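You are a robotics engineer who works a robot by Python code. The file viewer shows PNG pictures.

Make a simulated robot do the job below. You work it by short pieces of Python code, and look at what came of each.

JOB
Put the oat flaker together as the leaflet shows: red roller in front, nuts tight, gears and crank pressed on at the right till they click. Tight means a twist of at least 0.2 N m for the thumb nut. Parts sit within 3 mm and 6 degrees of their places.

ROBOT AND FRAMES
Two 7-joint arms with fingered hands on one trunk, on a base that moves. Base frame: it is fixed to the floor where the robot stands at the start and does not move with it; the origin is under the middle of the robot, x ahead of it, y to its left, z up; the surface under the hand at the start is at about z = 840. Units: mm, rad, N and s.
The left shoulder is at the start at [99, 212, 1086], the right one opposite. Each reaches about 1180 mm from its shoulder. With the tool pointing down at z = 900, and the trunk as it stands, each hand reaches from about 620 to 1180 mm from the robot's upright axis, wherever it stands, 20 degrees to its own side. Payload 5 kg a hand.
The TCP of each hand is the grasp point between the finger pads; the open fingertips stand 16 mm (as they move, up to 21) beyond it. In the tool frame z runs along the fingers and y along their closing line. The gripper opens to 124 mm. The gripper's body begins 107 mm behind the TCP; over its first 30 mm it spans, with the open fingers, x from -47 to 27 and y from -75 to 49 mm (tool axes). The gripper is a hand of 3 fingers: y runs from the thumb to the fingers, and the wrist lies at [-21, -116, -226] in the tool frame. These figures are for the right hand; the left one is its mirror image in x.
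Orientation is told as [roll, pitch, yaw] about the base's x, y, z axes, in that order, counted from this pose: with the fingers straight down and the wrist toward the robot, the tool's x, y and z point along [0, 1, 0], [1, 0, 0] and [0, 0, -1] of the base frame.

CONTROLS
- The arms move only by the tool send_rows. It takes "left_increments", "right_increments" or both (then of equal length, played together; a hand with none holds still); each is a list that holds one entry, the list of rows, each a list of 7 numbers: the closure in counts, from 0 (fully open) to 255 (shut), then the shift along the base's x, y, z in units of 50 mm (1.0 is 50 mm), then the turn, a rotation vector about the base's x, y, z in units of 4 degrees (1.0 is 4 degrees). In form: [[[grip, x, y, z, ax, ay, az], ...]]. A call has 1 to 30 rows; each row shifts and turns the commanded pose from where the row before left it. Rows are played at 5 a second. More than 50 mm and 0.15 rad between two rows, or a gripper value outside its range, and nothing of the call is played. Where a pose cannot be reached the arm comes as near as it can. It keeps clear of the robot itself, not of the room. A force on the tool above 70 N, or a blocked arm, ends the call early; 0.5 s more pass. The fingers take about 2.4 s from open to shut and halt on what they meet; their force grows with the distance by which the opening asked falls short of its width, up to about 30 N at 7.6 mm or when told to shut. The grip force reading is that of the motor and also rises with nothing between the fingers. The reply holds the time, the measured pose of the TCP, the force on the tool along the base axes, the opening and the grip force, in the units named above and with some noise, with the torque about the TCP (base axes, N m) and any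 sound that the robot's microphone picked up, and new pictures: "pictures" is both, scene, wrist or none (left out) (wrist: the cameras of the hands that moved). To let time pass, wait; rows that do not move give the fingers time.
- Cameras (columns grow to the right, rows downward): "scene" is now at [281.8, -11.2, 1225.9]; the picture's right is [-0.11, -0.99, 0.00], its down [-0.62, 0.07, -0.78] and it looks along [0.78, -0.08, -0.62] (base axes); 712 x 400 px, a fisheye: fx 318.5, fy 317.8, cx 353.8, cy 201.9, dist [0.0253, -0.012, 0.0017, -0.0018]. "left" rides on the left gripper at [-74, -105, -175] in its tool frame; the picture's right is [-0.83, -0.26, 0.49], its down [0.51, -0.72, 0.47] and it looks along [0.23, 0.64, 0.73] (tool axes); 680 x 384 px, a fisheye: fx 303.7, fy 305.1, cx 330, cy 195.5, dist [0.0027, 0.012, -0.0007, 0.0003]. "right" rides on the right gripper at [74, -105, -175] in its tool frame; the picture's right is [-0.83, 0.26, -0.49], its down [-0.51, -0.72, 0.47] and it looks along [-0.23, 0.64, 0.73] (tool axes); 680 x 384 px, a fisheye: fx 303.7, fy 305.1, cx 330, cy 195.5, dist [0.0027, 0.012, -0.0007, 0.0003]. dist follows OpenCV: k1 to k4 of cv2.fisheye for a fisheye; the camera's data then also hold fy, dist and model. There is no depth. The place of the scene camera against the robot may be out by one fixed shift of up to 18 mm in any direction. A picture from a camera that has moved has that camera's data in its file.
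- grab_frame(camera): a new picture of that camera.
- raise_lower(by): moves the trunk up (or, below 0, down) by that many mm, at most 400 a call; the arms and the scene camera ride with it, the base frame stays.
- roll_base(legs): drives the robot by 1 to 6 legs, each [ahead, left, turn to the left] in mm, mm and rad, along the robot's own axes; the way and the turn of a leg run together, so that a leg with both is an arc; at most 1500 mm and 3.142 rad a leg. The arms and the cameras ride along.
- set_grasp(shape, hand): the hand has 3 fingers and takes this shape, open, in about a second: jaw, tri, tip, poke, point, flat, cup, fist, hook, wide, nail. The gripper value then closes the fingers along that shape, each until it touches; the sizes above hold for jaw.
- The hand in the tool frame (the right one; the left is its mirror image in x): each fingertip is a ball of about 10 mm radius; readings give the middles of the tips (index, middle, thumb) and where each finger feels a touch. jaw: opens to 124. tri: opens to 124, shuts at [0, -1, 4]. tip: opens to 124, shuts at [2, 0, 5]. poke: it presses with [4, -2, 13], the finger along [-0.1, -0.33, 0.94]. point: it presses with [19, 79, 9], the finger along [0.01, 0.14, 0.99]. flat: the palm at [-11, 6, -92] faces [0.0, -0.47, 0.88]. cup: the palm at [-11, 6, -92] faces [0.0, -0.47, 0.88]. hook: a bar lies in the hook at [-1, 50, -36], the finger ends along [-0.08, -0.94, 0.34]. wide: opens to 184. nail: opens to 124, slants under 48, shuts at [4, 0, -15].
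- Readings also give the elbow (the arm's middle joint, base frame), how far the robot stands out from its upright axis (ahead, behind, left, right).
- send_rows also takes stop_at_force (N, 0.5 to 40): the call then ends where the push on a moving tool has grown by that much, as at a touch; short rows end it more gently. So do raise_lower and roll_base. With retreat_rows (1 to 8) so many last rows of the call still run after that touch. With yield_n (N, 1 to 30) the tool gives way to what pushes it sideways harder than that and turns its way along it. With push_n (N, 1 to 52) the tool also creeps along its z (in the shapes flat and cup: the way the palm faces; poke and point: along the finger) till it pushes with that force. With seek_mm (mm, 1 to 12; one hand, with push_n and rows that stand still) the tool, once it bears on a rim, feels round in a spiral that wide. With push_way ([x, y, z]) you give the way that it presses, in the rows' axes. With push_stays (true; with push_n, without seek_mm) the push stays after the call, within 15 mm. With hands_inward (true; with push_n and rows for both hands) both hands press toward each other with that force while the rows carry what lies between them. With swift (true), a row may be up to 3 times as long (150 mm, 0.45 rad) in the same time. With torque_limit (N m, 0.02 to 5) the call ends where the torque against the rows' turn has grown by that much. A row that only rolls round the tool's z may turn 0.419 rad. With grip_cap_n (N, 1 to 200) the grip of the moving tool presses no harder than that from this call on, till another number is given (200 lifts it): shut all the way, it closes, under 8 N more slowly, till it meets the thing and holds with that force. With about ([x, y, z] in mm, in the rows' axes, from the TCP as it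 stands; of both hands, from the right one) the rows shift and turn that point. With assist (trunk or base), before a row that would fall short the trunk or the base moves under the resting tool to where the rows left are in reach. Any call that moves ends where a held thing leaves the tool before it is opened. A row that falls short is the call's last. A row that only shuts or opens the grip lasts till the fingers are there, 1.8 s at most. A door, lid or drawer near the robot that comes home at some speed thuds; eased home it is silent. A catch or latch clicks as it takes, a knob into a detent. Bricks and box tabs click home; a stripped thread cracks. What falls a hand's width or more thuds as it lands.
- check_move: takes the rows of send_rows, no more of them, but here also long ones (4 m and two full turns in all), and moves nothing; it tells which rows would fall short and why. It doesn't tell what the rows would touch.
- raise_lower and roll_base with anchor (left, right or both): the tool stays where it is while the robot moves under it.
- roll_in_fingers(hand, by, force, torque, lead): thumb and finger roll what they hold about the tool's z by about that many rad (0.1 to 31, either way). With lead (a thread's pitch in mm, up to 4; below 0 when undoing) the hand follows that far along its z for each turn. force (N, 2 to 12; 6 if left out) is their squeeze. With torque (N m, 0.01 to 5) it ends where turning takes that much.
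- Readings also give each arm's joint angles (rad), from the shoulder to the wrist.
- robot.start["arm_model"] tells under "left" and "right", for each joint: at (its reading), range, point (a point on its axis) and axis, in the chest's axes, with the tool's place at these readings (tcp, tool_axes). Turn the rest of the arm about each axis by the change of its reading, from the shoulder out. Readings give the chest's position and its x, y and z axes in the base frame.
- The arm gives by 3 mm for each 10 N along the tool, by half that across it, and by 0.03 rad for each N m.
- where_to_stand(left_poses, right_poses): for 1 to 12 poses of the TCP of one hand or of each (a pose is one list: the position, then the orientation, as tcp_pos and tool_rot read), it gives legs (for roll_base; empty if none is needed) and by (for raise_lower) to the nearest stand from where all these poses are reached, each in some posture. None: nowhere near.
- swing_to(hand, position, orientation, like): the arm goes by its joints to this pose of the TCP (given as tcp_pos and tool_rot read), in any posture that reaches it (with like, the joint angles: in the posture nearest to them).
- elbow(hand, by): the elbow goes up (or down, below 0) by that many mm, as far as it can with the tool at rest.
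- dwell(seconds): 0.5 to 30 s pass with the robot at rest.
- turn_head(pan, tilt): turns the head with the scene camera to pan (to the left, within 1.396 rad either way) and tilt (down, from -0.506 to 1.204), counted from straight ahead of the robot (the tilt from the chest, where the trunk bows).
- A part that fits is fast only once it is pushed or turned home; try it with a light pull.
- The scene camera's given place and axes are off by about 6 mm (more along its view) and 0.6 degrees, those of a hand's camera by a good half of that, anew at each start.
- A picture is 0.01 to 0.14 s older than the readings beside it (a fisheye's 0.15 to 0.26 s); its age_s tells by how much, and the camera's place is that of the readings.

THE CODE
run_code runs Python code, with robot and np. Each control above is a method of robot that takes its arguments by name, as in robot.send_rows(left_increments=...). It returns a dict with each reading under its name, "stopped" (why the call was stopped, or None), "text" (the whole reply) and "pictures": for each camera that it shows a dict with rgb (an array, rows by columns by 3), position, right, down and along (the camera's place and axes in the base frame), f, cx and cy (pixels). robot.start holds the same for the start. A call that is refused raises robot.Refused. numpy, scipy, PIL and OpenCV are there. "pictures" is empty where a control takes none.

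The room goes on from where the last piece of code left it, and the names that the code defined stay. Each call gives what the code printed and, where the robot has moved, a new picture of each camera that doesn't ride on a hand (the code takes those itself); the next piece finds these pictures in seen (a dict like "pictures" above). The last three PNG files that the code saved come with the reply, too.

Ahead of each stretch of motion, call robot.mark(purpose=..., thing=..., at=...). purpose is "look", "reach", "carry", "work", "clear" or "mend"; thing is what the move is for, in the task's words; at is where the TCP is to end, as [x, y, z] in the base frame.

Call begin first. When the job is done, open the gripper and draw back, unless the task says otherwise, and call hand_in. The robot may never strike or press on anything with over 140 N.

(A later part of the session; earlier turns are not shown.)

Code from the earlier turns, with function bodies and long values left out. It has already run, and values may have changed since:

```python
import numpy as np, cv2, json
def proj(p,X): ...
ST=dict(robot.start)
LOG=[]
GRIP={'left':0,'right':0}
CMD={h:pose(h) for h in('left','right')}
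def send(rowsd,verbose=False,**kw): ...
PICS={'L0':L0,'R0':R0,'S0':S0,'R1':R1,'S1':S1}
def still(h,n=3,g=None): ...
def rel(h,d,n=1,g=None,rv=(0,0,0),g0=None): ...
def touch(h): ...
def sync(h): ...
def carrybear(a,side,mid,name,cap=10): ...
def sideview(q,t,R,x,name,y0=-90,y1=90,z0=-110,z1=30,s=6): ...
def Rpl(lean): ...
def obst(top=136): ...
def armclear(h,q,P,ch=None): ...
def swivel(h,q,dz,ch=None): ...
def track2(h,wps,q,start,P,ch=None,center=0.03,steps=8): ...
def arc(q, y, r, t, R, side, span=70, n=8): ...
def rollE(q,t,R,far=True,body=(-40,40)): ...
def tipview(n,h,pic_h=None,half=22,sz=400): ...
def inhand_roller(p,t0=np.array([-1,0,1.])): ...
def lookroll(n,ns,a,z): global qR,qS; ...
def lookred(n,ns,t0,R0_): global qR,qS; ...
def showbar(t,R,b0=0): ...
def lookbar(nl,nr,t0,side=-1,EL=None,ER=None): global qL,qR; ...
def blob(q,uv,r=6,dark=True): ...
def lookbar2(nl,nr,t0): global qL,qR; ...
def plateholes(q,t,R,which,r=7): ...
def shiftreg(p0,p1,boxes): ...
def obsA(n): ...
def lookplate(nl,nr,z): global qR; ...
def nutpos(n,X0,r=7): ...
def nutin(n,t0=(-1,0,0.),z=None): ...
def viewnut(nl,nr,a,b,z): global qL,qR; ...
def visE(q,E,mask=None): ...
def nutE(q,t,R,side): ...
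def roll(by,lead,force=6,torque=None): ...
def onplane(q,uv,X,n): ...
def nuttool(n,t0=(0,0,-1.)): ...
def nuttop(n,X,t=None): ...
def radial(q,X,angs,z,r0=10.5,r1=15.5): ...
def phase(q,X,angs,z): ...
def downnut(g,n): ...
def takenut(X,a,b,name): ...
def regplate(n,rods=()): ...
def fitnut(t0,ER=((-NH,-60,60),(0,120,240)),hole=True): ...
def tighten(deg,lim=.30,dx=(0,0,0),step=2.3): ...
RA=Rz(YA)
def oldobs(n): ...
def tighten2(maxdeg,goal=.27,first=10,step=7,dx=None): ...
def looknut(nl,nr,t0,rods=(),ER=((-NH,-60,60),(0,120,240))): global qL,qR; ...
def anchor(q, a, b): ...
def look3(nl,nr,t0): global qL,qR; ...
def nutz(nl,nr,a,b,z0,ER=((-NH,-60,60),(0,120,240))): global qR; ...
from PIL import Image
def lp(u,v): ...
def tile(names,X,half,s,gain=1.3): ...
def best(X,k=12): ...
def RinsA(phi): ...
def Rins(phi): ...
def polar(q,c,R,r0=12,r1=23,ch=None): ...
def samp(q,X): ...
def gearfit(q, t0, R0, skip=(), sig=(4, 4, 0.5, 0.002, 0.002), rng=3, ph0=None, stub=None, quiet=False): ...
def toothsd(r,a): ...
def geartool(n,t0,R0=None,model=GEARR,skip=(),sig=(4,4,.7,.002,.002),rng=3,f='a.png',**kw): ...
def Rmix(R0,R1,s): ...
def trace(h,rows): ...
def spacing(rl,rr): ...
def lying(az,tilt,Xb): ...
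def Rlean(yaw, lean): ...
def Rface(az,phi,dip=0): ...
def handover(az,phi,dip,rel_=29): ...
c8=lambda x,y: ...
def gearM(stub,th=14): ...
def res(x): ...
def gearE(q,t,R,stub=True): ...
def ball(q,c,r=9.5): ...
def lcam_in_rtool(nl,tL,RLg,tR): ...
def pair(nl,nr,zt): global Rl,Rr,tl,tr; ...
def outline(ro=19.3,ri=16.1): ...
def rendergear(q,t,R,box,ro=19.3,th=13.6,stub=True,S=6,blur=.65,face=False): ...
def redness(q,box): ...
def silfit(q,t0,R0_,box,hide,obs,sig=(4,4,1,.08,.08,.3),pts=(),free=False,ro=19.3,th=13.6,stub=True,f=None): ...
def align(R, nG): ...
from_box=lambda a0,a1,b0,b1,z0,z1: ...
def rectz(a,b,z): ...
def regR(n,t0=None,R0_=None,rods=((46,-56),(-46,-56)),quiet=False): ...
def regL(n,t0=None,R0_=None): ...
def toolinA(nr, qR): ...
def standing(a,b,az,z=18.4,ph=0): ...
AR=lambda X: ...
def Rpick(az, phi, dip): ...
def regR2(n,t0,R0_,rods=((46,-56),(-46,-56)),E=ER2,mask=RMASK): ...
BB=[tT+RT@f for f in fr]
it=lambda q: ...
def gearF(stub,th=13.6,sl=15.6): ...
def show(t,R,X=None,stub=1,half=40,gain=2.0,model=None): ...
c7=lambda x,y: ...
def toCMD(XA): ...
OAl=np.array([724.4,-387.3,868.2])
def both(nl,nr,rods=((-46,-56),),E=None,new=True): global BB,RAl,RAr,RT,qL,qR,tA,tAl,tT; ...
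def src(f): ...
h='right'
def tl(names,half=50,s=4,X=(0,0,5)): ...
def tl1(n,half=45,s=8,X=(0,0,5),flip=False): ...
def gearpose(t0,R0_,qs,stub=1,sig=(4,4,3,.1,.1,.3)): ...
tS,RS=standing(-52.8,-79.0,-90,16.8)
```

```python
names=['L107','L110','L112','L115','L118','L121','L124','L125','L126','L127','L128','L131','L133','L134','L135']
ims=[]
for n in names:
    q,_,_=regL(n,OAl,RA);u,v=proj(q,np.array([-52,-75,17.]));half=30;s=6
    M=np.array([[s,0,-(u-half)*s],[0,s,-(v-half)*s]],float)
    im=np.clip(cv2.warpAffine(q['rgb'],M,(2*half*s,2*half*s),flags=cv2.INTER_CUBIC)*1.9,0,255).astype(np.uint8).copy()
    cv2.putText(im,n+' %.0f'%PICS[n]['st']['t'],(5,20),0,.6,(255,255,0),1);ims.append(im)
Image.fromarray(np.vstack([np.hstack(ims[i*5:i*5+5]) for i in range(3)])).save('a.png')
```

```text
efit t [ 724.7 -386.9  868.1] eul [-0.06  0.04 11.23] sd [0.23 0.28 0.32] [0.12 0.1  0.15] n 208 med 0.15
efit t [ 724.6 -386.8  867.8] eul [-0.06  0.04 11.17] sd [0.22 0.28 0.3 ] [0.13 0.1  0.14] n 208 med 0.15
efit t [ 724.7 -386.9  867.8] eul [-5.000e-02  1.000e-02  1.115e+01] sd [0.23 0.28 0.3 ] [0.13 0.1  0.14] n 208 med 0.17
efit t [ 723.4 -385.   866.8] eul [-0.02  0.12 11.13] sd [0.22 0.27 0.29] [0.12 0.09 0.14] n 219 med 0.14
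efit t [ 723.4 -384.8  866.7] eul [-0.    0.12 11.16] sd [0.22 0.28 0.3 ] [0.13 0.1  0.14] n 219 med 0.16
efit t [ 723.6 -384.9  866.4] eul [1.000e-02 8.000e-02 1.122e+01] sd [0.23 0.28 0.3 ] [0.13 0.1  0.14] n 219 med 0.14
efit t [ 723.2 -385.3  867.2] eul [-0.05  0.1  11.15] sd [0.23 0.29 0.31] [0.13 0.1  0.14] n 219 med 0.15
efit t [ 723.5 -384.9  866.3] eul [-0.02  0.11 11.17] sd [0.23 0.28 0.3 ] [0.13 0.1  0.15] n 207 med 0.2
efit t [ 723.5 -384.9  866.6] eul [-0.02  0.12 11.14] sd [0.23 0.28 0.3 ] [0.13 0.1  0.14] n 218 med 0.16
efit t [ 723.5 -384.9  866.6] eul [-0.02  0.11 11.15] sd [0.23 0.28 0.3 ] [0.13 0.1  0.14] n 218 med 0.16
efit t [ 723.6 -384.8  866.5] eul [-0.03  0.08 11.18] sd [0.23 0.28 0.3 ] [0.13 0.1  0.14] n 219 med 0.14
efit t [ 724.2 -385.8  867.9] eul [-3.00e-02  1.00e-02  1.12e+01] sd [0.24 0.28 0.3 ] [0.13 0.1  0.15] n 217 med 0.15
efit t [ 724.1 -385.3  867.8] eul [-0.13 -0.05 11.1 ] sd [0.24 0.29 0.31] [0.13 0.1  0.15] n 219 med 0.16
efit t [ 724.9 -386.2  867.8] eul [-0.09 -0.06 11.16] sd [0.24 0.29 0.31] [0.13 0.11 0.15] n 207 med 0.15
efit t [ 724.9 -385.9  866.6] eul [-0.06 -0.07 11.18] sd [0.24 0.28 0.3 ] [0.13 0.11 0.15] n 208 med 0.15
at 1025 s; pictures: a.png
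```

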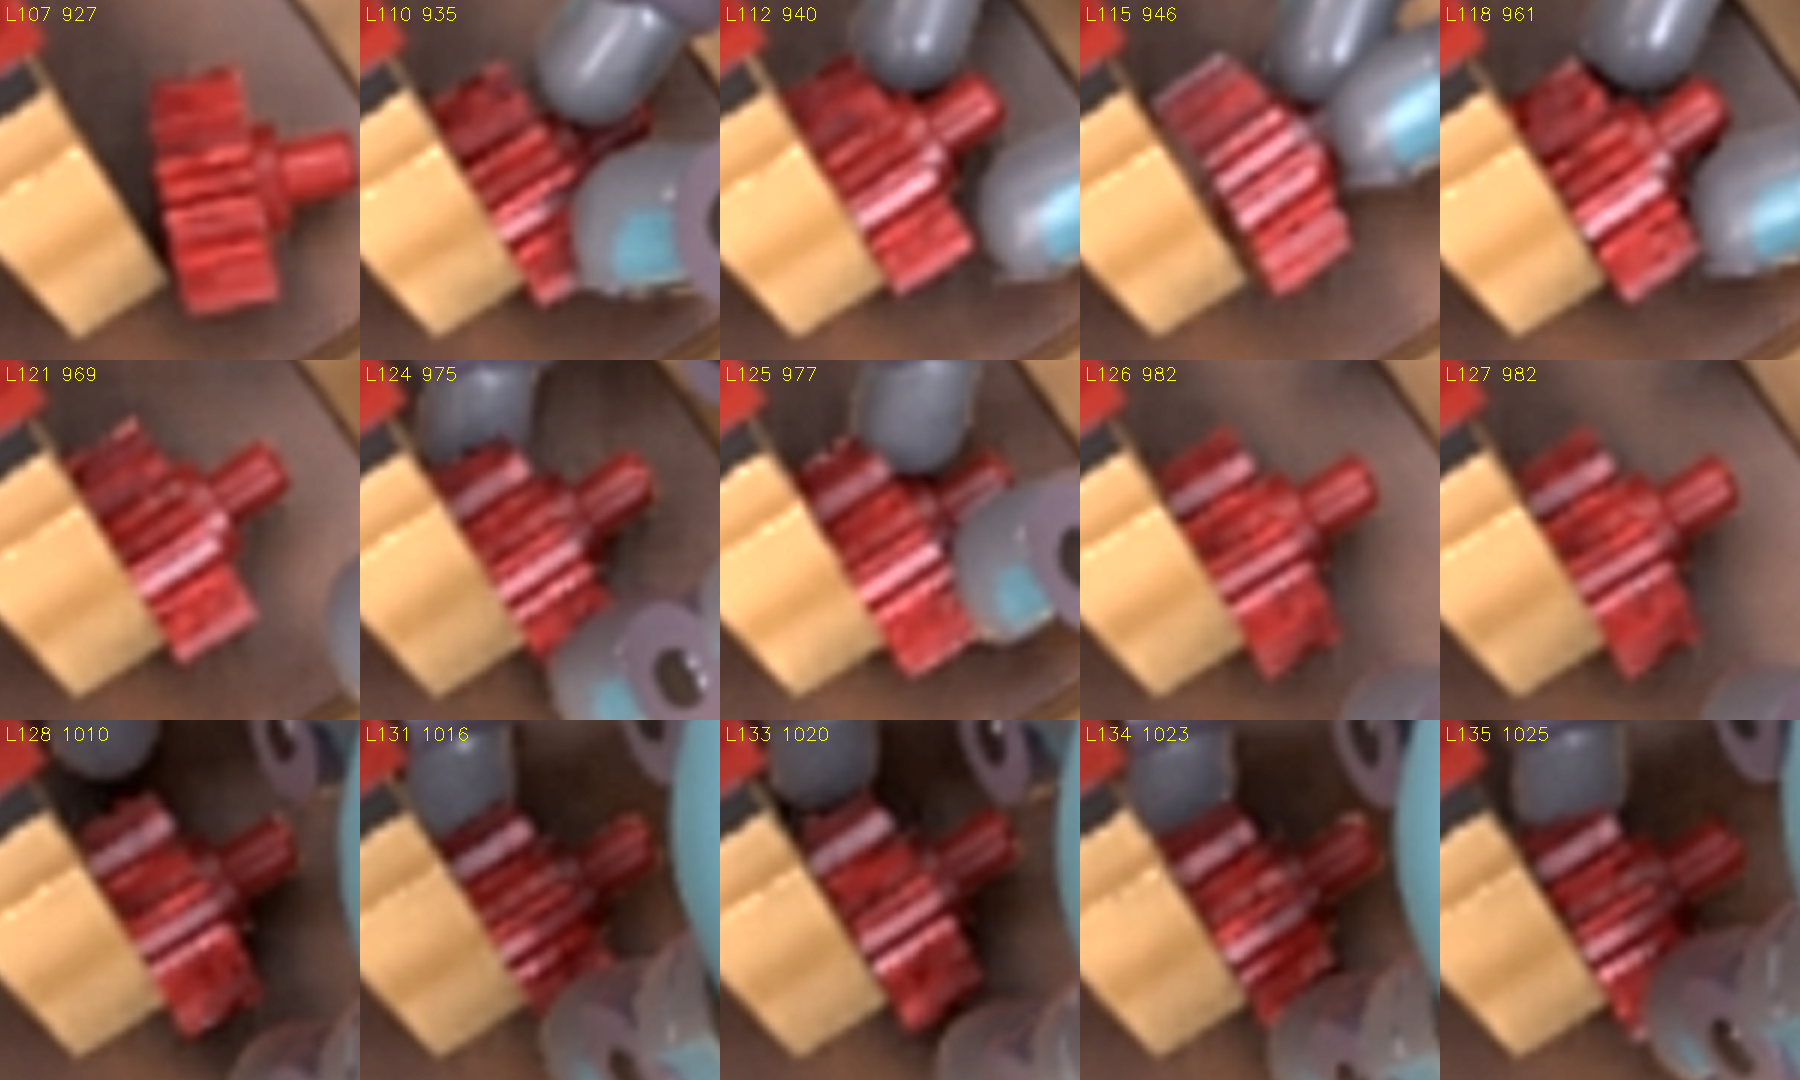

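```python
CMD[h]=sync(h);GRIP[h]=172
rows=still(h,1,172)+rel(h,RA@[.6,2.5,-5],2,g=172)+rel(h,RA@[.3,1.2,-5.2],3,g=172)+still(h,2,172)
r=send({h:rows},stop_at_force=2.5,grip_cap_n=5)
touch(h);print(ST.get('right_mean force'))
both('L136','R139');print([b.round(1) for b in BB])
show(tS,RS,half=53)
```

```text
>> ["right joints allow a turn about the tool's z of: [1.571, -2.967]"]
right: t=1027.3 pos=[686.3, -470.8, 881.8] rpy=[24.9, -1.9, 8.0] F=[-0.3, -0.5, 0.2] T=[-0.02, -0.02, -0.02] open=40.2 gf=0.0
right {'right_fingertips': [[0.8, 29.5, 5.4], [-12.7, -4.0, -57.2], [0.5, -31.2, 4.5]], 'right_touch': [[-7.4, 30.7, 14.6], None, None]}
[-0.31, -1.01, 0.55]
efit t [ 724.1 -387.1  865.1] eul [ 0.02  0.45 10.86] sd [0.16 0.22 0.41] [0.08 0.17 0.09] n 368 med 0.16
efit t [ 724.4 -386.1  867.2] eul [-0.07 -0.04 11.12] sd [0.24 0.29 0.31] [0.13 0.1  0.15] n 207 med 0.16
[array([-20.6, -74.1,  11. ]), array([ -58. , -111. ,   60.6]), array([-81.2, -71.8,   9.2])]
a.png u0,v0,s 282 206 6
b.png u0,v0,s 403 215 6
at 1027 s; pictures: scene, a.png, b.png
```

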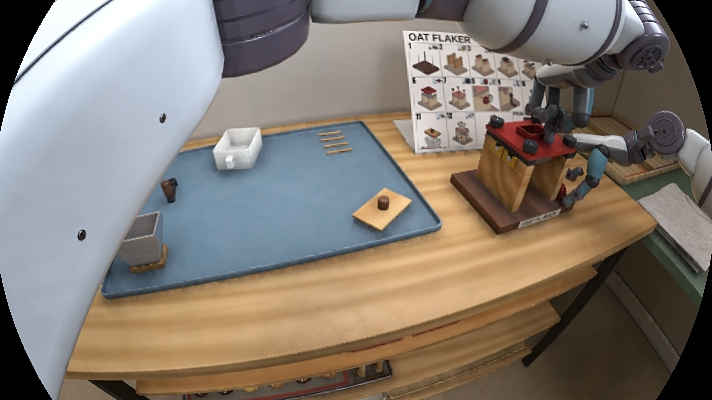

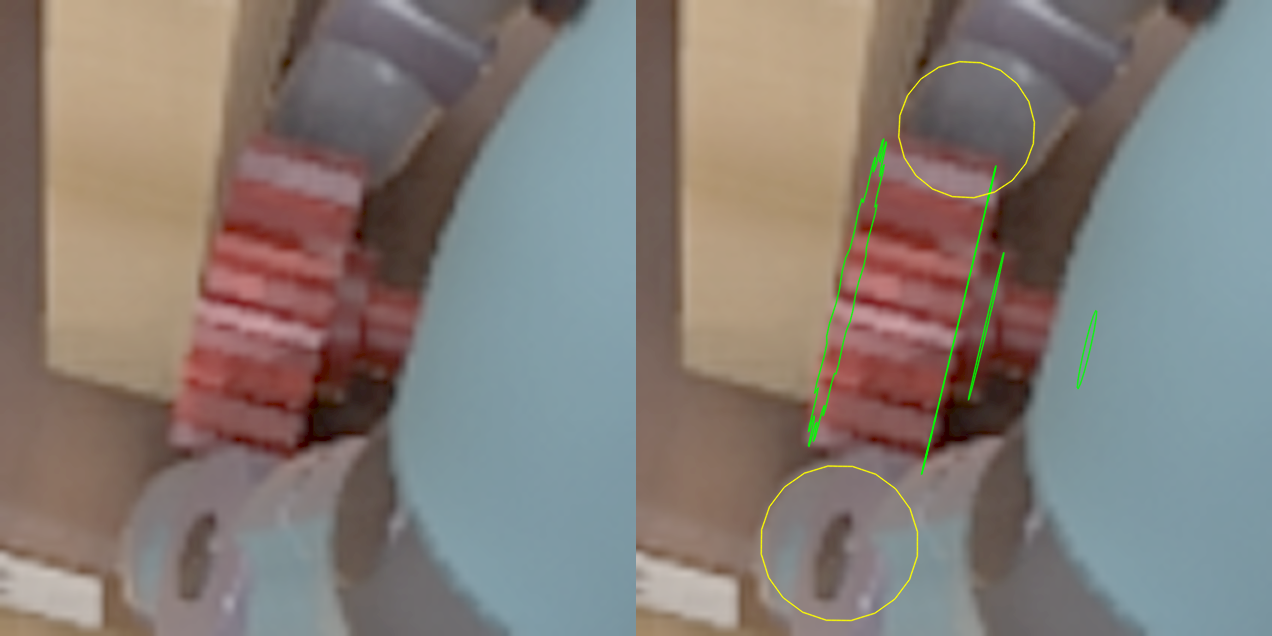

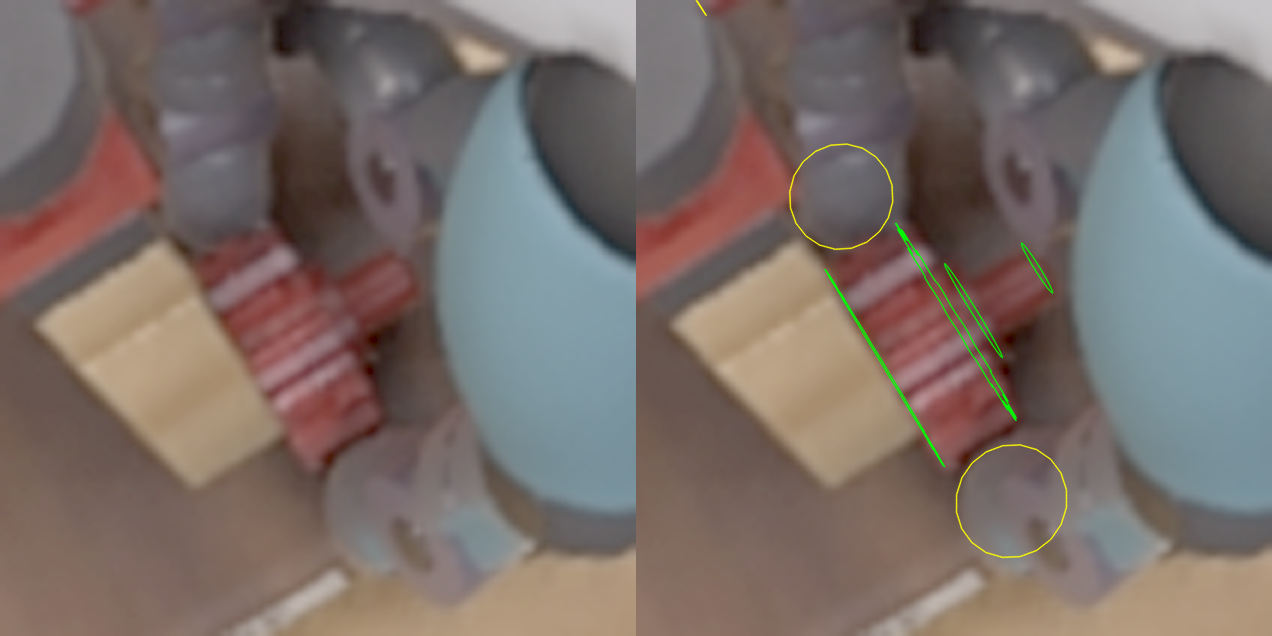

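```python
r=send({h:rel(h,RA@[-.8,-.3,1.],2,g=178)+still(h,4,198)},grip_cap_n=5)
touch(h);print(ST.get('right_mean force'))
both('L137','R140');print([b.round(1) for b in BB])
show(tS,RS,half=53)
```

```text
>> ["right joints allow a turn about the tool's z of: [1.571, -2.967]", 'stopped in row 4 (right hand): the held thing left the tool; the commanded pose is now the measured one']
STOPPED stopped in row 4 (right hand): the held thing left the tool; the commanded pose is now the measured one
right: t=1028.6 pos=[685.3, -473.9, 878.9] rpy=[24.9, -1.8, 8.0] F=[-3.5, -0.5, 0.6] T=[0.03, 0.05, -0.04] open=38.3 gf=4.0
right {'right_fingertips': [[0.9, 25.0, 4.1], [-13.2, -4.0, -65.5], [-0.4, -31.0, 2.3]], 'right_touch': [None, None, [-7.8, -32.1, 14.5]]}
[-2.38, 0.4, -0.44]
efit t [ 725.  -387.5  864.7] eul [-0.13  0.33 10.81] sd [0.17 0.21 0.41] [0.07 0.17 0.08] n 366 med 0.12
efit t [ 724.4 -386.1  867.2] eul [-0.06 -0.05 11.15] sd [0.24 0.29 0.31] [0.13 0.1  0.15] n 208 med 0.16
[array([-27.1, -75. ,  12.1]), array([ -60.4, -115.7,   68. ]), array([-83.2, -74.2,  11. ])]
a.png u0,v0,s 282 203 6
b.png u0,v0,s 403 215 6
at 1029 s; pictures: scene, a.png, b.png
```

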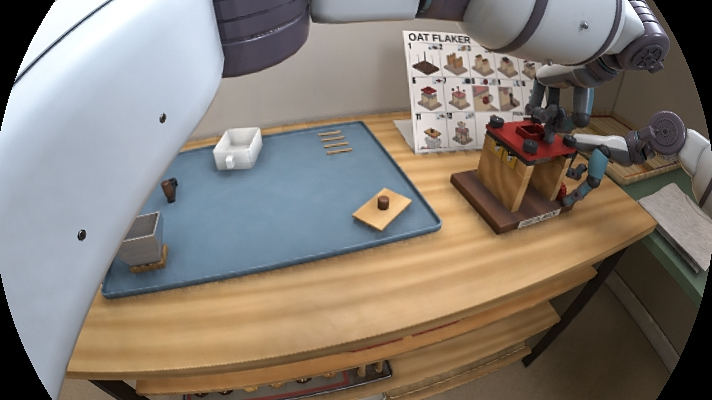

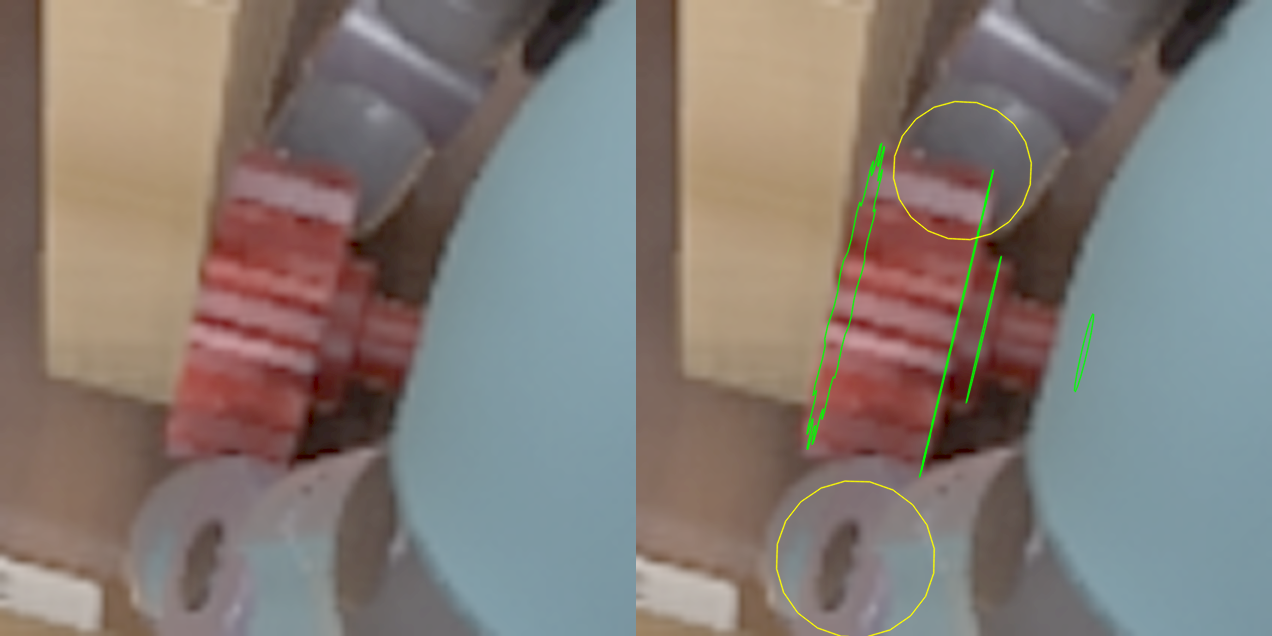

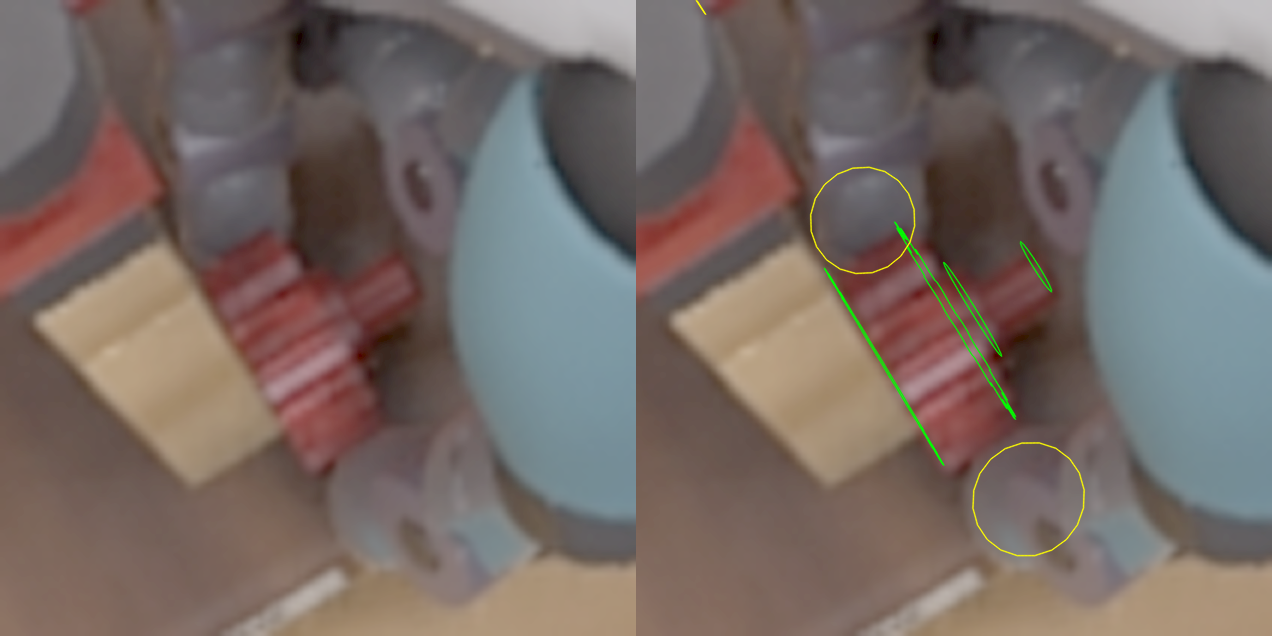

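```python
CMD[h]=sync(h)
r=send({h:rel(h,RA@[0,1.2,2.2],2,g=198)+still(h,4,198)},grip_cap_n=5)
touch(h);print(ST.get('right_mean force'))
both('L138','R141');print([b.round(1) for b in BB])
show(tS,RS,half=53)
```

```text
>> ["right joints allow a turn about the tool's z of: [1.571, -2.967]"]
right: t=1030.4 pos=[684.4, -473.6, 882.0] rpy=[24.9, -1.9, 8.0] F=[-3.2, -0.4, -1.5] T=[0.0, 0.03, 0.02] open=34.2 gf=5.0
right {'right_fingertips': [[2.4, 24.2, 4.0], [-12.7, -2.6, -69.9], [-0.4, -29.4, 4.4]], 'right_touch': [None, None, [-8.0, -29.6, 14.1]]}
[-2.68, -1.01, -1.24]
efit t [ 723.6 -388.6  865.4] eul [-0.16  0.36 10.84] sd [0.17 0.21 0.41] [0.08 0.17 0.09] n 356 med 0.16
efit t [ 724.5 -386.1  867.2] eul [-0.11 -0.04 11.13] sd [0.24 0.28 0.31] [0.13 0.1  0.15] n 207 med 0.18
[array([-28.1, -72.9,  13.9]), array([ -59.5, -116.4,   73.4]), array([-81.7, -72.7,  10.2])]
a.png u0,v0,s 283 204 6
b.png u0,v0,s 403 215 6
at 1030 s; pictures: scene, a.png, b.png
```

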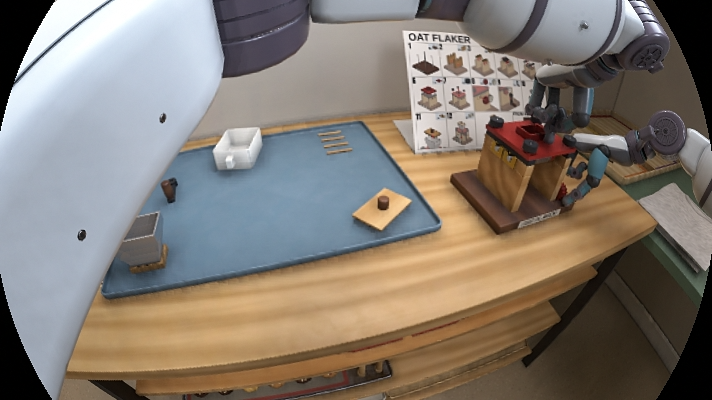

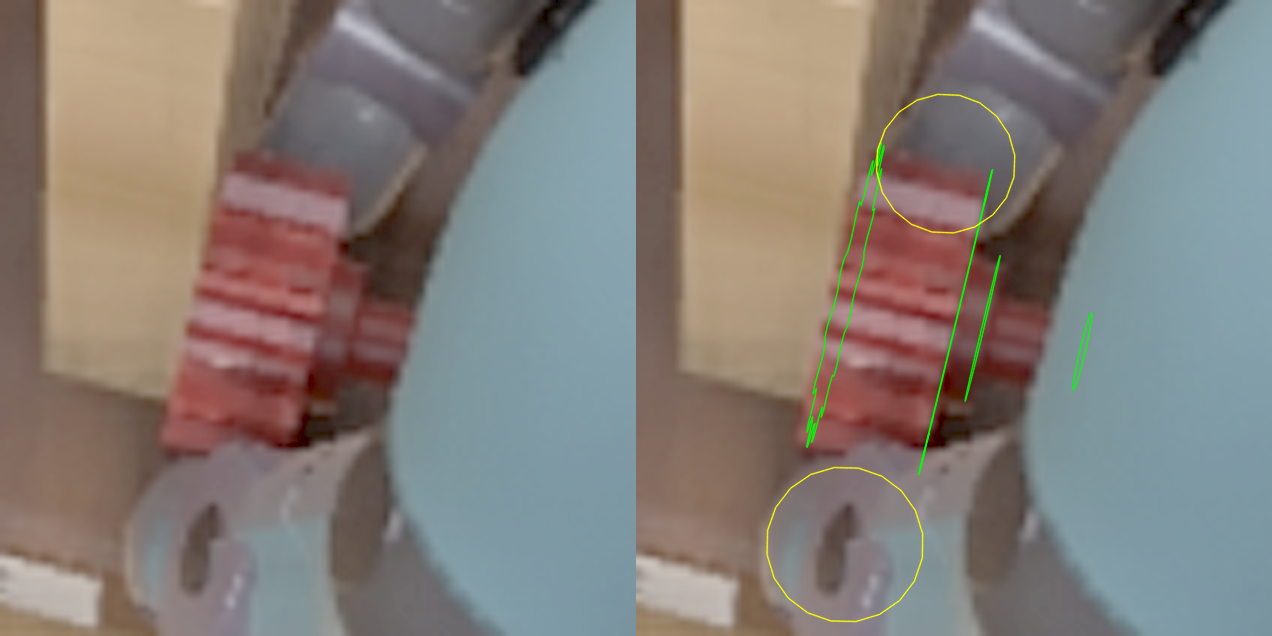

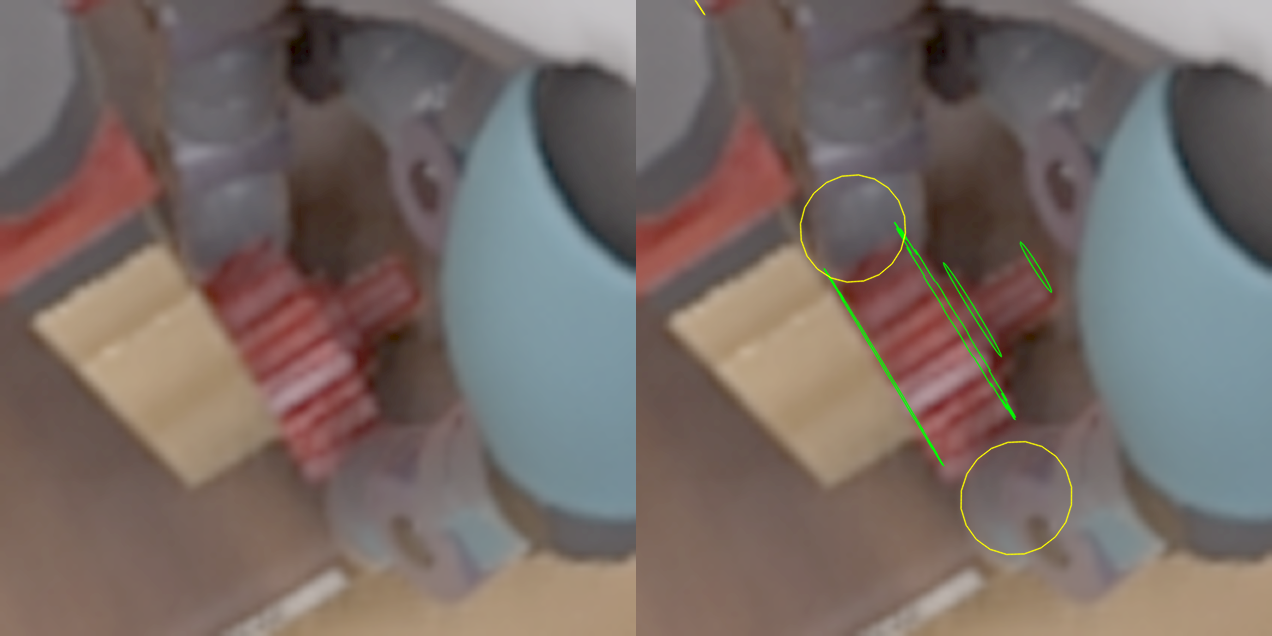

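```python
r=send({h:rel(h,RA@[0,0,2.2],2,g=198)+still(h,4,198)},grip_cap_n=5)
touch(h);print(ST.get('right_mean force'))
both('L139','R142');print([b.round(1) for b in BB])
show(tS,RS,half=53)
```

```text
>> ["right joints allow a turn about the tool's z of: [1.571, -2.967]"]
right: t=1032.1 pos=[687.3, -471.6, 884.2] rpy=[24.9, -1.9, 8.0] F=[-0.6, -0.1, 1.1] T=[-0.01, 0.02, 0.04] open=33.2 gf=3.0
right {'right_fingertips': [[2.0, 28.8, 6.0], [-12.0, -6.7, -62.8], [0.2, -25.4, 3.2]], 'right_touch': [[10.2, 28.1, 8.9], None, None]}
[-0.1, -0.46, -0.27]
efit t [ 723.5 -387.5  865.9] eul [-0.04  0.39 10.74] sd [0.17 0.24 0.42] [0.08 0.17 0.1 ] n 360 med 0.16
efit t [ 723.3 -386.2  867.9] eul [-0.14  0.04 11.15] sd [0.24 0.29 0.31] [0.13 0.1  0.15] n 208 med 0.18
[array([-22.3, -72. ,  14.2]), array([ -62.1, -111.9,   69.2]), array([-76.6, -72.1,  13.8])]
a.png u0,v0,s 283 207 6
b.png u0,v0,s 403 215 6
at 1032 s; pictures: scene, a.png, b.png
```

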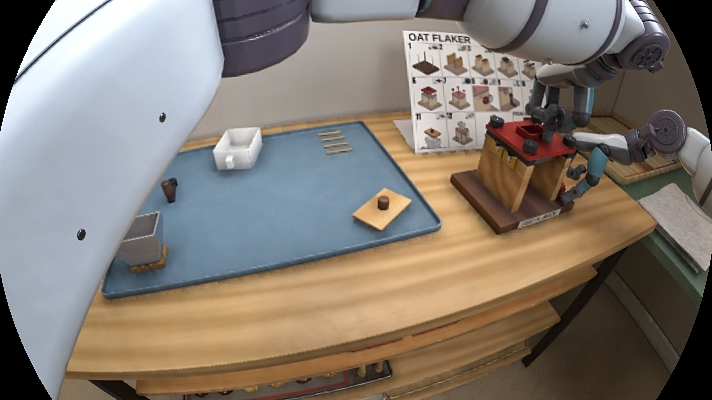

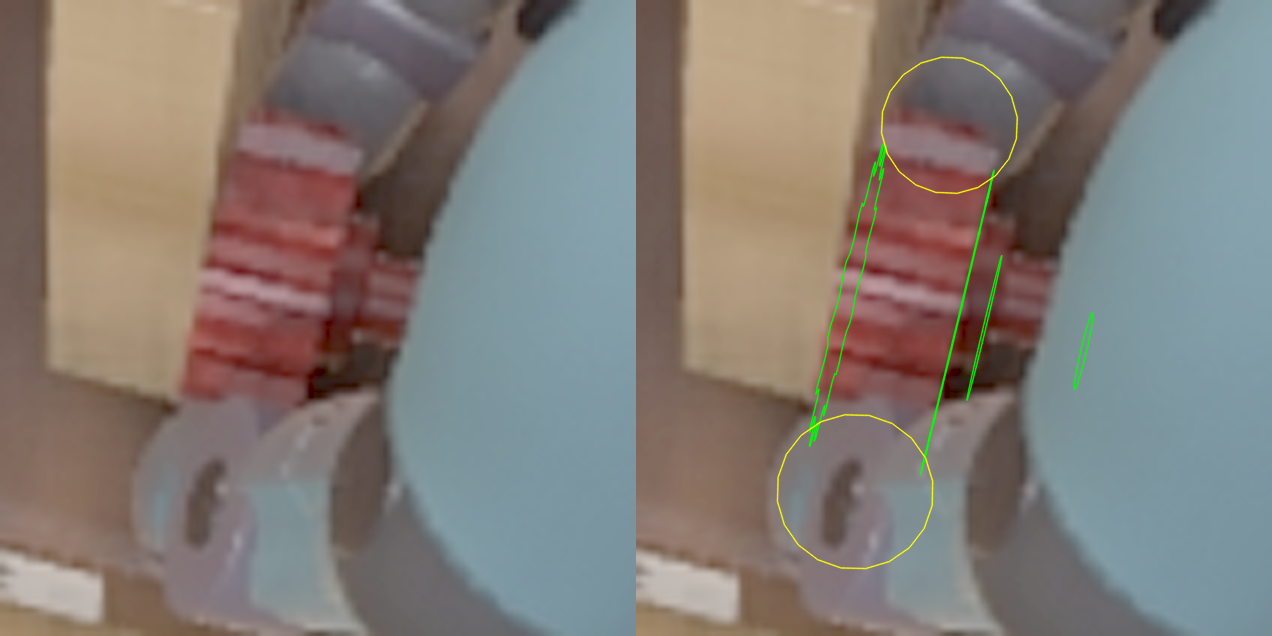

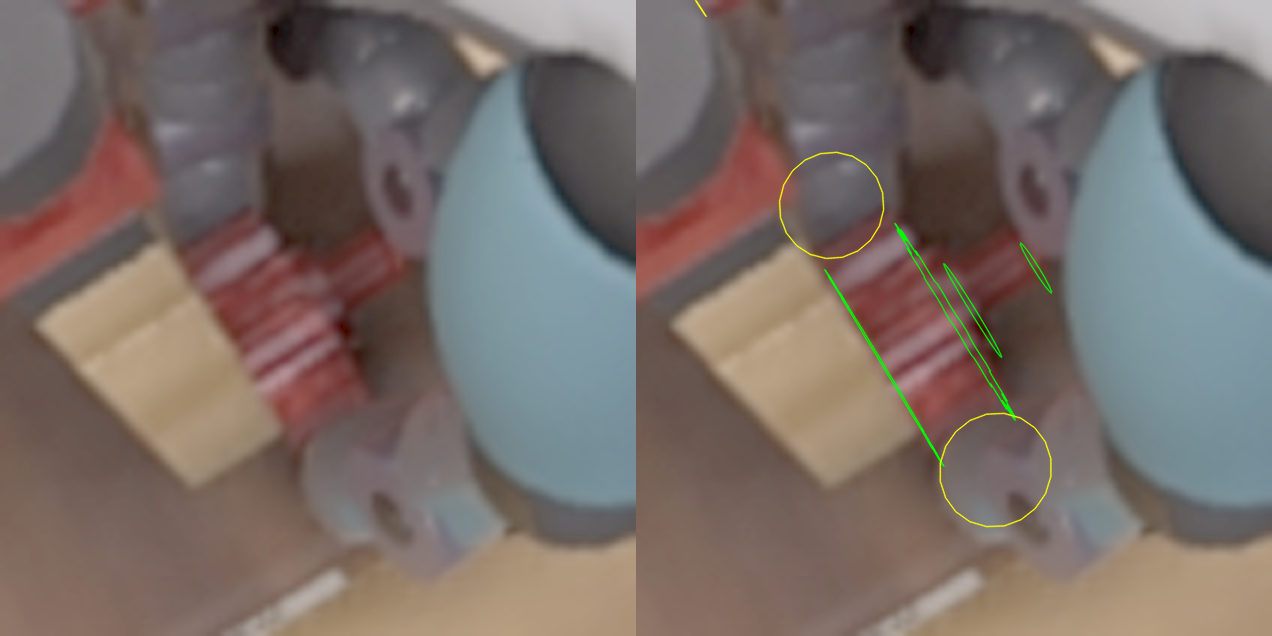

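```python
r=send({h:rel(h,RA@[0,-.7,0],1,g=198)+still(h,4,198)},grip_cap_n=5)
touch(h);print(ST.get('right_mean force'))
both('L140','R143');print([b.round(1) for b in BB])
show(tS,RS,half=53)
```

```text
>> ["right joints allow a turn about the tool's z of: [1.92, -2.967]"]
right: t=1033.4 pos=[687.3, -473.3, 884.8] rpy=[24.9, -1.9, 8.0] F=[0.5, -0.6, 0.3] T=[-0.02, -0.03, 0.02] open=30.7 gf=2.9
right {'right_fingertips': [[2.7, 22.7, 5.6], [-12.7, -4.1, -64.2], [-0.8, -23.6, 2.9]], 'right_touch': [[2.1, 16.4, 4.4], None, [0.7, -16.7, 4.4]]}
[-0.04, -0.55, 0.47]
efit t [ 723.4 -388.3  864.3] eul [-0.03  0.41 11.  ] sd [0.16 0.21 0.43] [0.08 0.18 0.08] n 364 med 0.17
efit t [ 723.7 -384.5  866.6] eul [-0.1   0.03 11.21] sd [0.23 0.28 0.3 ] [0.13 0.1  0.14] n 219 med 0.15
[array([-28.5, -72.9,  16.4]), array([ -59.9, -114.8,   72. ]), array([-75. , -74.9,  15.5])]
a.png u0,v0,s 281 208 6
b.png u0,v0,s 403 215 6
at 1033 s; pictures: scene, a.png, b.png
```

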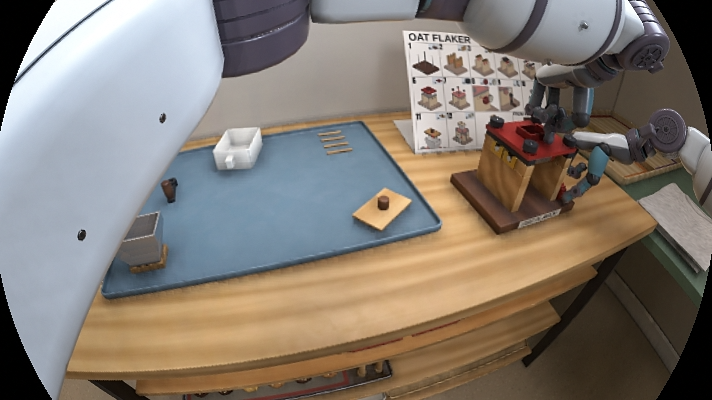

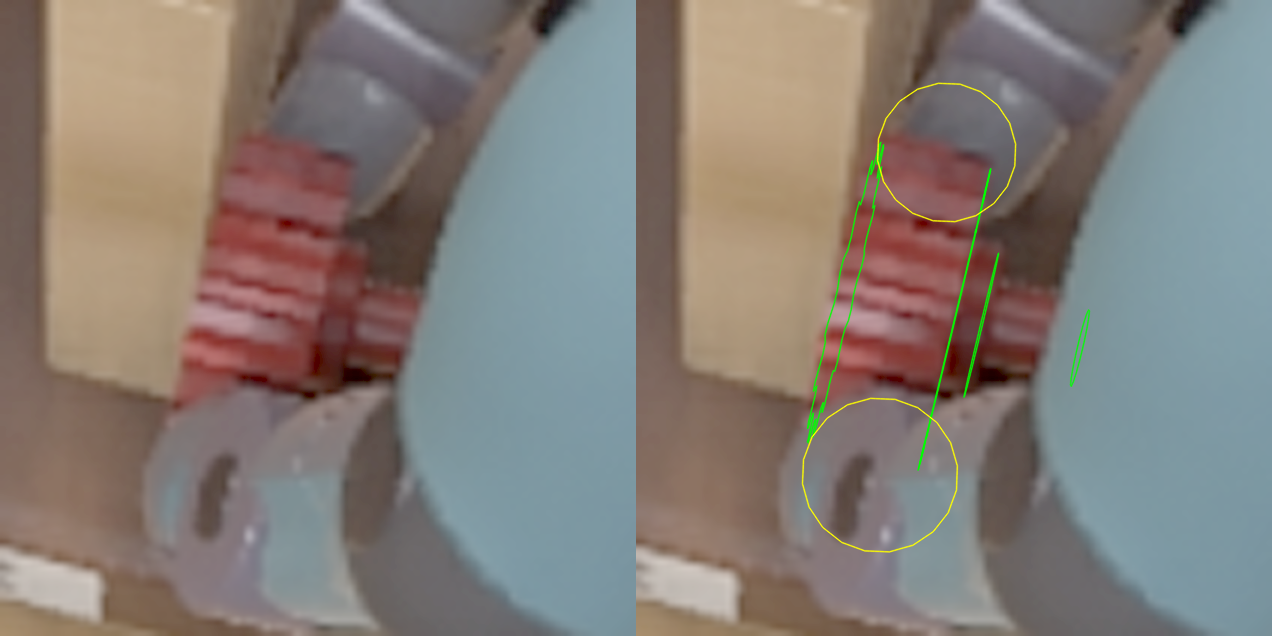

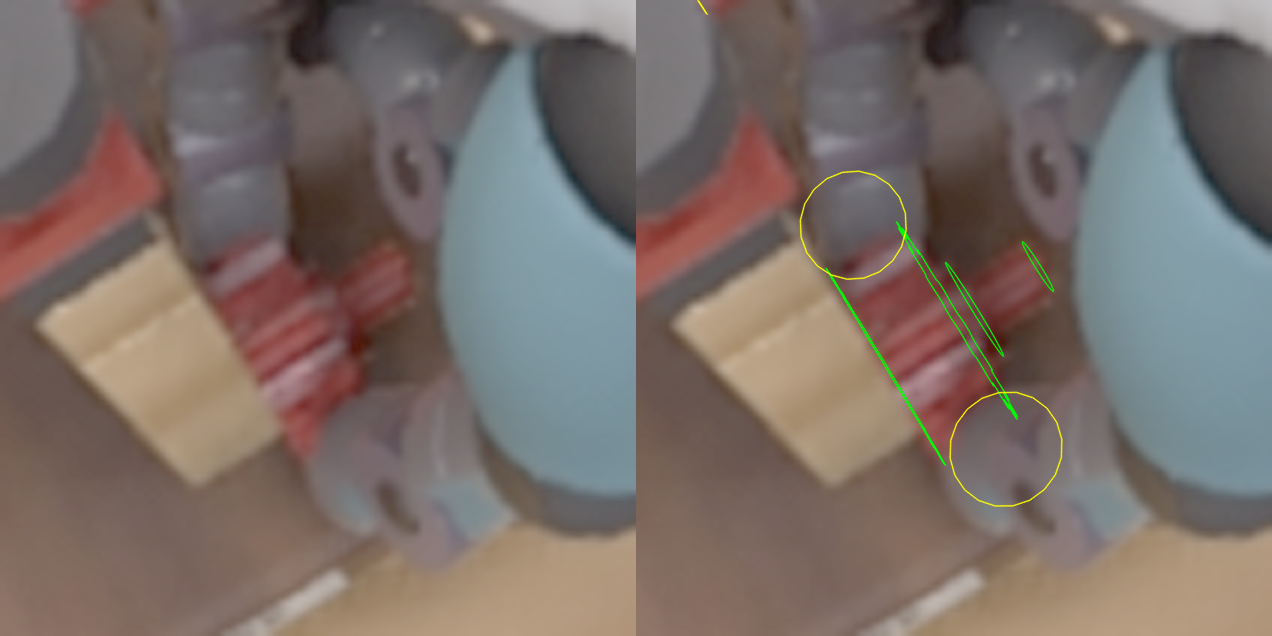

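```python
r=send({h:rel(h,RA@[0,-1,6],5,g=198)+still(h,2,198)},grip_cap_n=5)
touch(h);print(ST.get('right_mean force'))
both('L141','R144');print([b.round(1) for b in BB])
show(tS,RS,half=53)
```

```text
>> ["right joints allow a turn about the tool's z of: [1.047, -2.967]"]
right: t=1035.2 pos=[686.5, -474.2, 891.9] rpy=[24.9, -1.9, 8.0] F=[-0.7, -1.3, 2.6] T=[0.0, 0.01, 0.03] open=28.3 gf=1.9
right {'right_fingertips': [[1.6, 21.6, 4.4], [-12.7, -4.1, -64.2], [0.2, -22.6, 3.2]], 'right_touch': [[0.5, 16.4, 5.7], None, [-0.3, -16.7, 3.8]]}
[-0.45, -0.74, 1.57]
efit t [ 722.6 -387.5  865.3] eul [-0.    0.38 10.98] sd [0.17 0.24 0.45] [0.08 0.17 0.09] n 336 med 0.12
efit t [ 723.9 -384.3  866.5] eul [-0.09  0.02 11.21] sd [0.23 0.28 0.31] [0.13 0.1  0.14] n 218 med 0.15
[array([-30.3, -74.9,  23.7]), array([ -60.3, -115.3,   78.7]), array([-74.5, -74.4,  22.4])]
a.png u0,v0,s 279 211 6
b.png u0,v0,s 403 215 6
at 1035 s; pictures: scene, a.png, b.png
```

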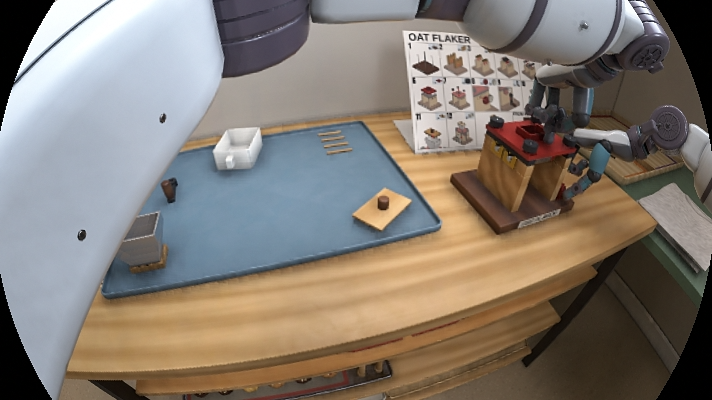

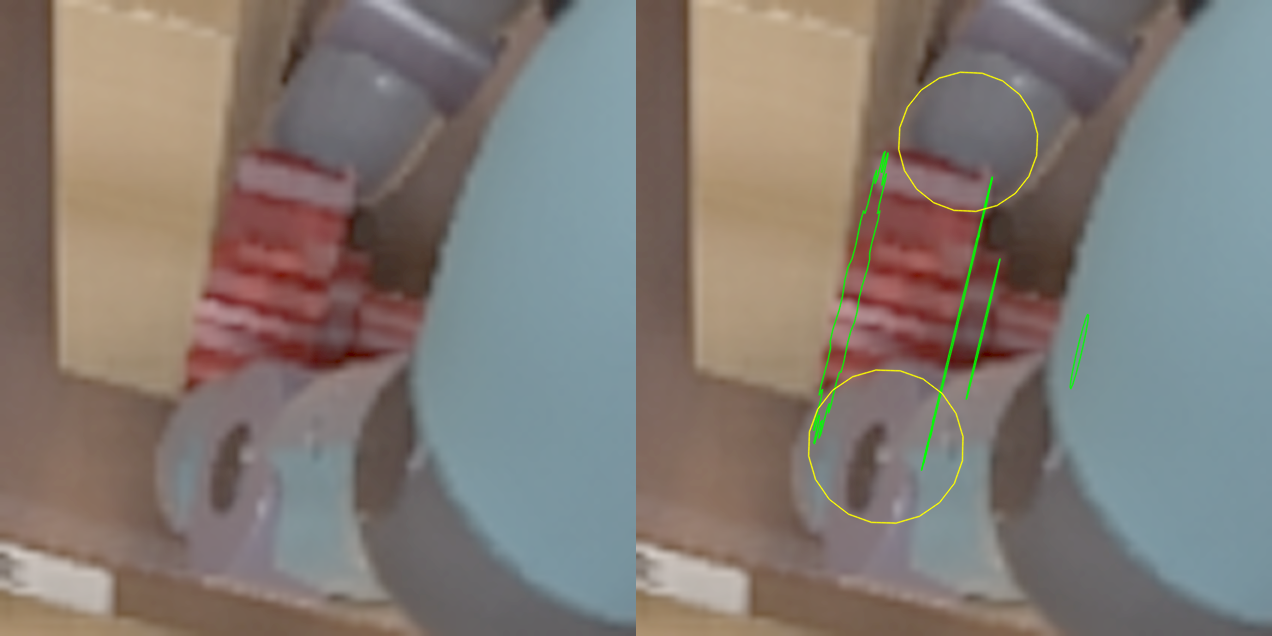

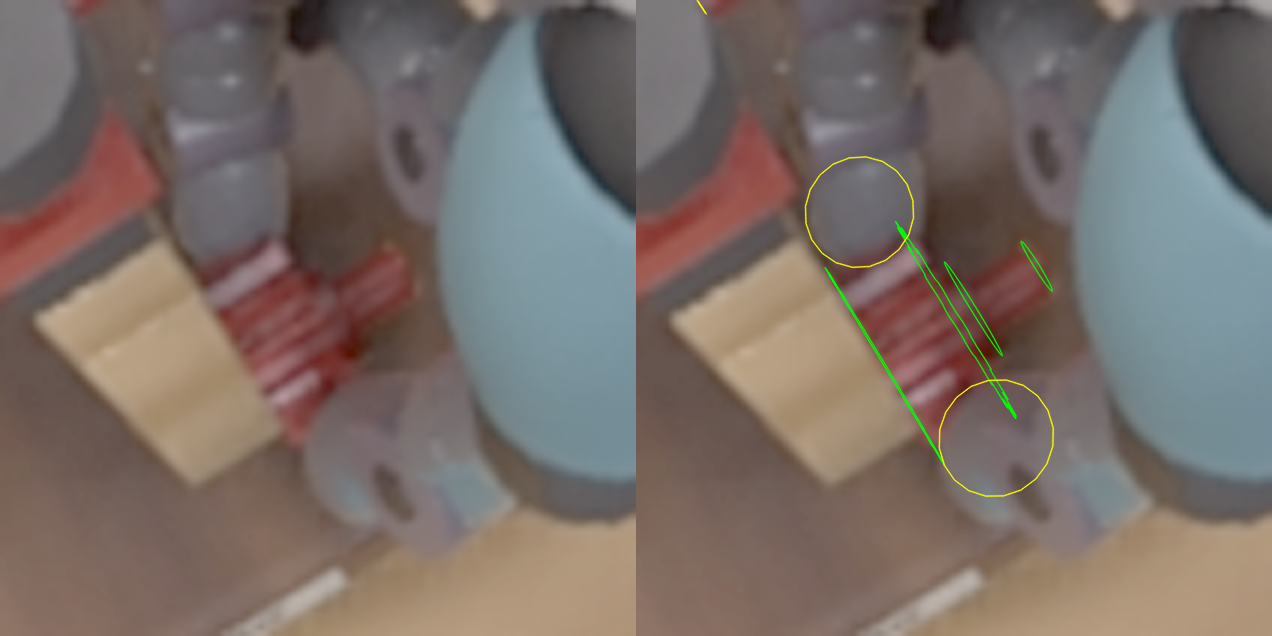

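```python
for l in LOG:
    if 905<l['t']<930:
        print(l['t'],'L',l['left_tcp_pos'],l['left_force'],l.get('left_touch'),'| R',l['right_tcp_pos'],l['right_force'],l['right_opening'],l['right_finger_force'],[x for x in l['text'].split('\n') if not x.startswith(('left_','right_','t:','trunk','robot x','stands','chest','head','right joints','left joints'))])
print([(l['t'],l.get('left_touch')) for l in LOG if l['t']>930])
```

```text
906.3 L [801.3, 134.6, 1034.2] [0.5, 0.6, -0.8] None | R [800.8, 68.3, 1012.0] [0.4, 0.2, 0.4] 23.4 5.9 []
911.2 L [741.3, 3.5, 1073.6] [0.2, -0.2, 0.4] None | R [735.9, -305.5, 1076.1] [0.0, -0.7, -1.0] 24.1 6.2 []
915.7 L [689.4, -394.4, 1012.7] [0.1, 0.0, -0.3] None | R [732.3, -496.1, 955.8] [0.5, 0.0, 0.5] 24.7 6.2 []
917.8 L [690.8, -395.7, 999.2] [3.4, 0.6, 8.4] None | R [731.1, -495.9, 957.4] [0.3, -0.3, 0.5] 18.9 4.2 []
918.6 L [690.4, -396.0, 999.5] [-1.0, 0.0, 2.8] None | R [730.3, -495.3, 957.1] [0.1, 0.1, 0.0] 2.9 0.1 ['stopped in row 2 (right hand): the held thing left the tool; the commanded pose is now the measured one']
920.0 L [691.4, -395.3, 1001.0] [-1.1, 0.0, 2.1] None | R [727.4, -492.3, 955.1] [0.8, 0.7, 1.0] 0.1 8.9 ["stopped in row 4 (right hand): the force on the tool changed by as much as was asked; the commanded pose now lies on the row's line, as far along as the tool got"]
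921.5 L [691.2, -394.5, 998.2] [-1.2, 0.4, 5.2] None | R [731.6, -530.9, 959.9] [-0.8, 0.1, 0.6] 28.5 0.1 []
922.7 L [691.0, -394.5, 998.4] [0.7, -0.2, 0.4] None | R [731.4, -531.0, 959.9] [-0.7, -0.5, -0.2] 114.5 0.0 []
927.1 L [691.0, -394.5, 998.5] [0.8, 0.4, 0.1] None | R [678.4, -515.7, 901.2] [-0.3, 0.8, -0.3] 52.5 0.1 []
929.8 L [691.1, -394.6, 998.4] [-1.6, -0.3, 1.9] None | R [683.4, -481.8, 887.9] [-0.2, -0.4, 0.7] 49.3 0.1 []
[(931.4, None), (933.4, None), (935.1, None), (937.7, None), (940.5, None), (941.6, None), (943.0, None), (944.0, None), (945.5, None), (946.7, None), (948.6, None), (961.1, None), (962.8, None), (965.1, None), (966.1, None), (969.1, None), (971.8, None), (974.7, None), (977.0, None), (981.9, None), (1010.0, None), (1011.7, None), (1014.6, None), (1015.1, None), (1015.6, None), (1016.2, None), (1017.8, None), (1020.4, None), (1022.7, None), (1024.6, None), (1027.3, None), (1028.6, None), (1030.4, None), (1032.1, None), (1033.4, None), (1035.2, None)]
at 1035 s; pictures: none, as the robot has not moved
```

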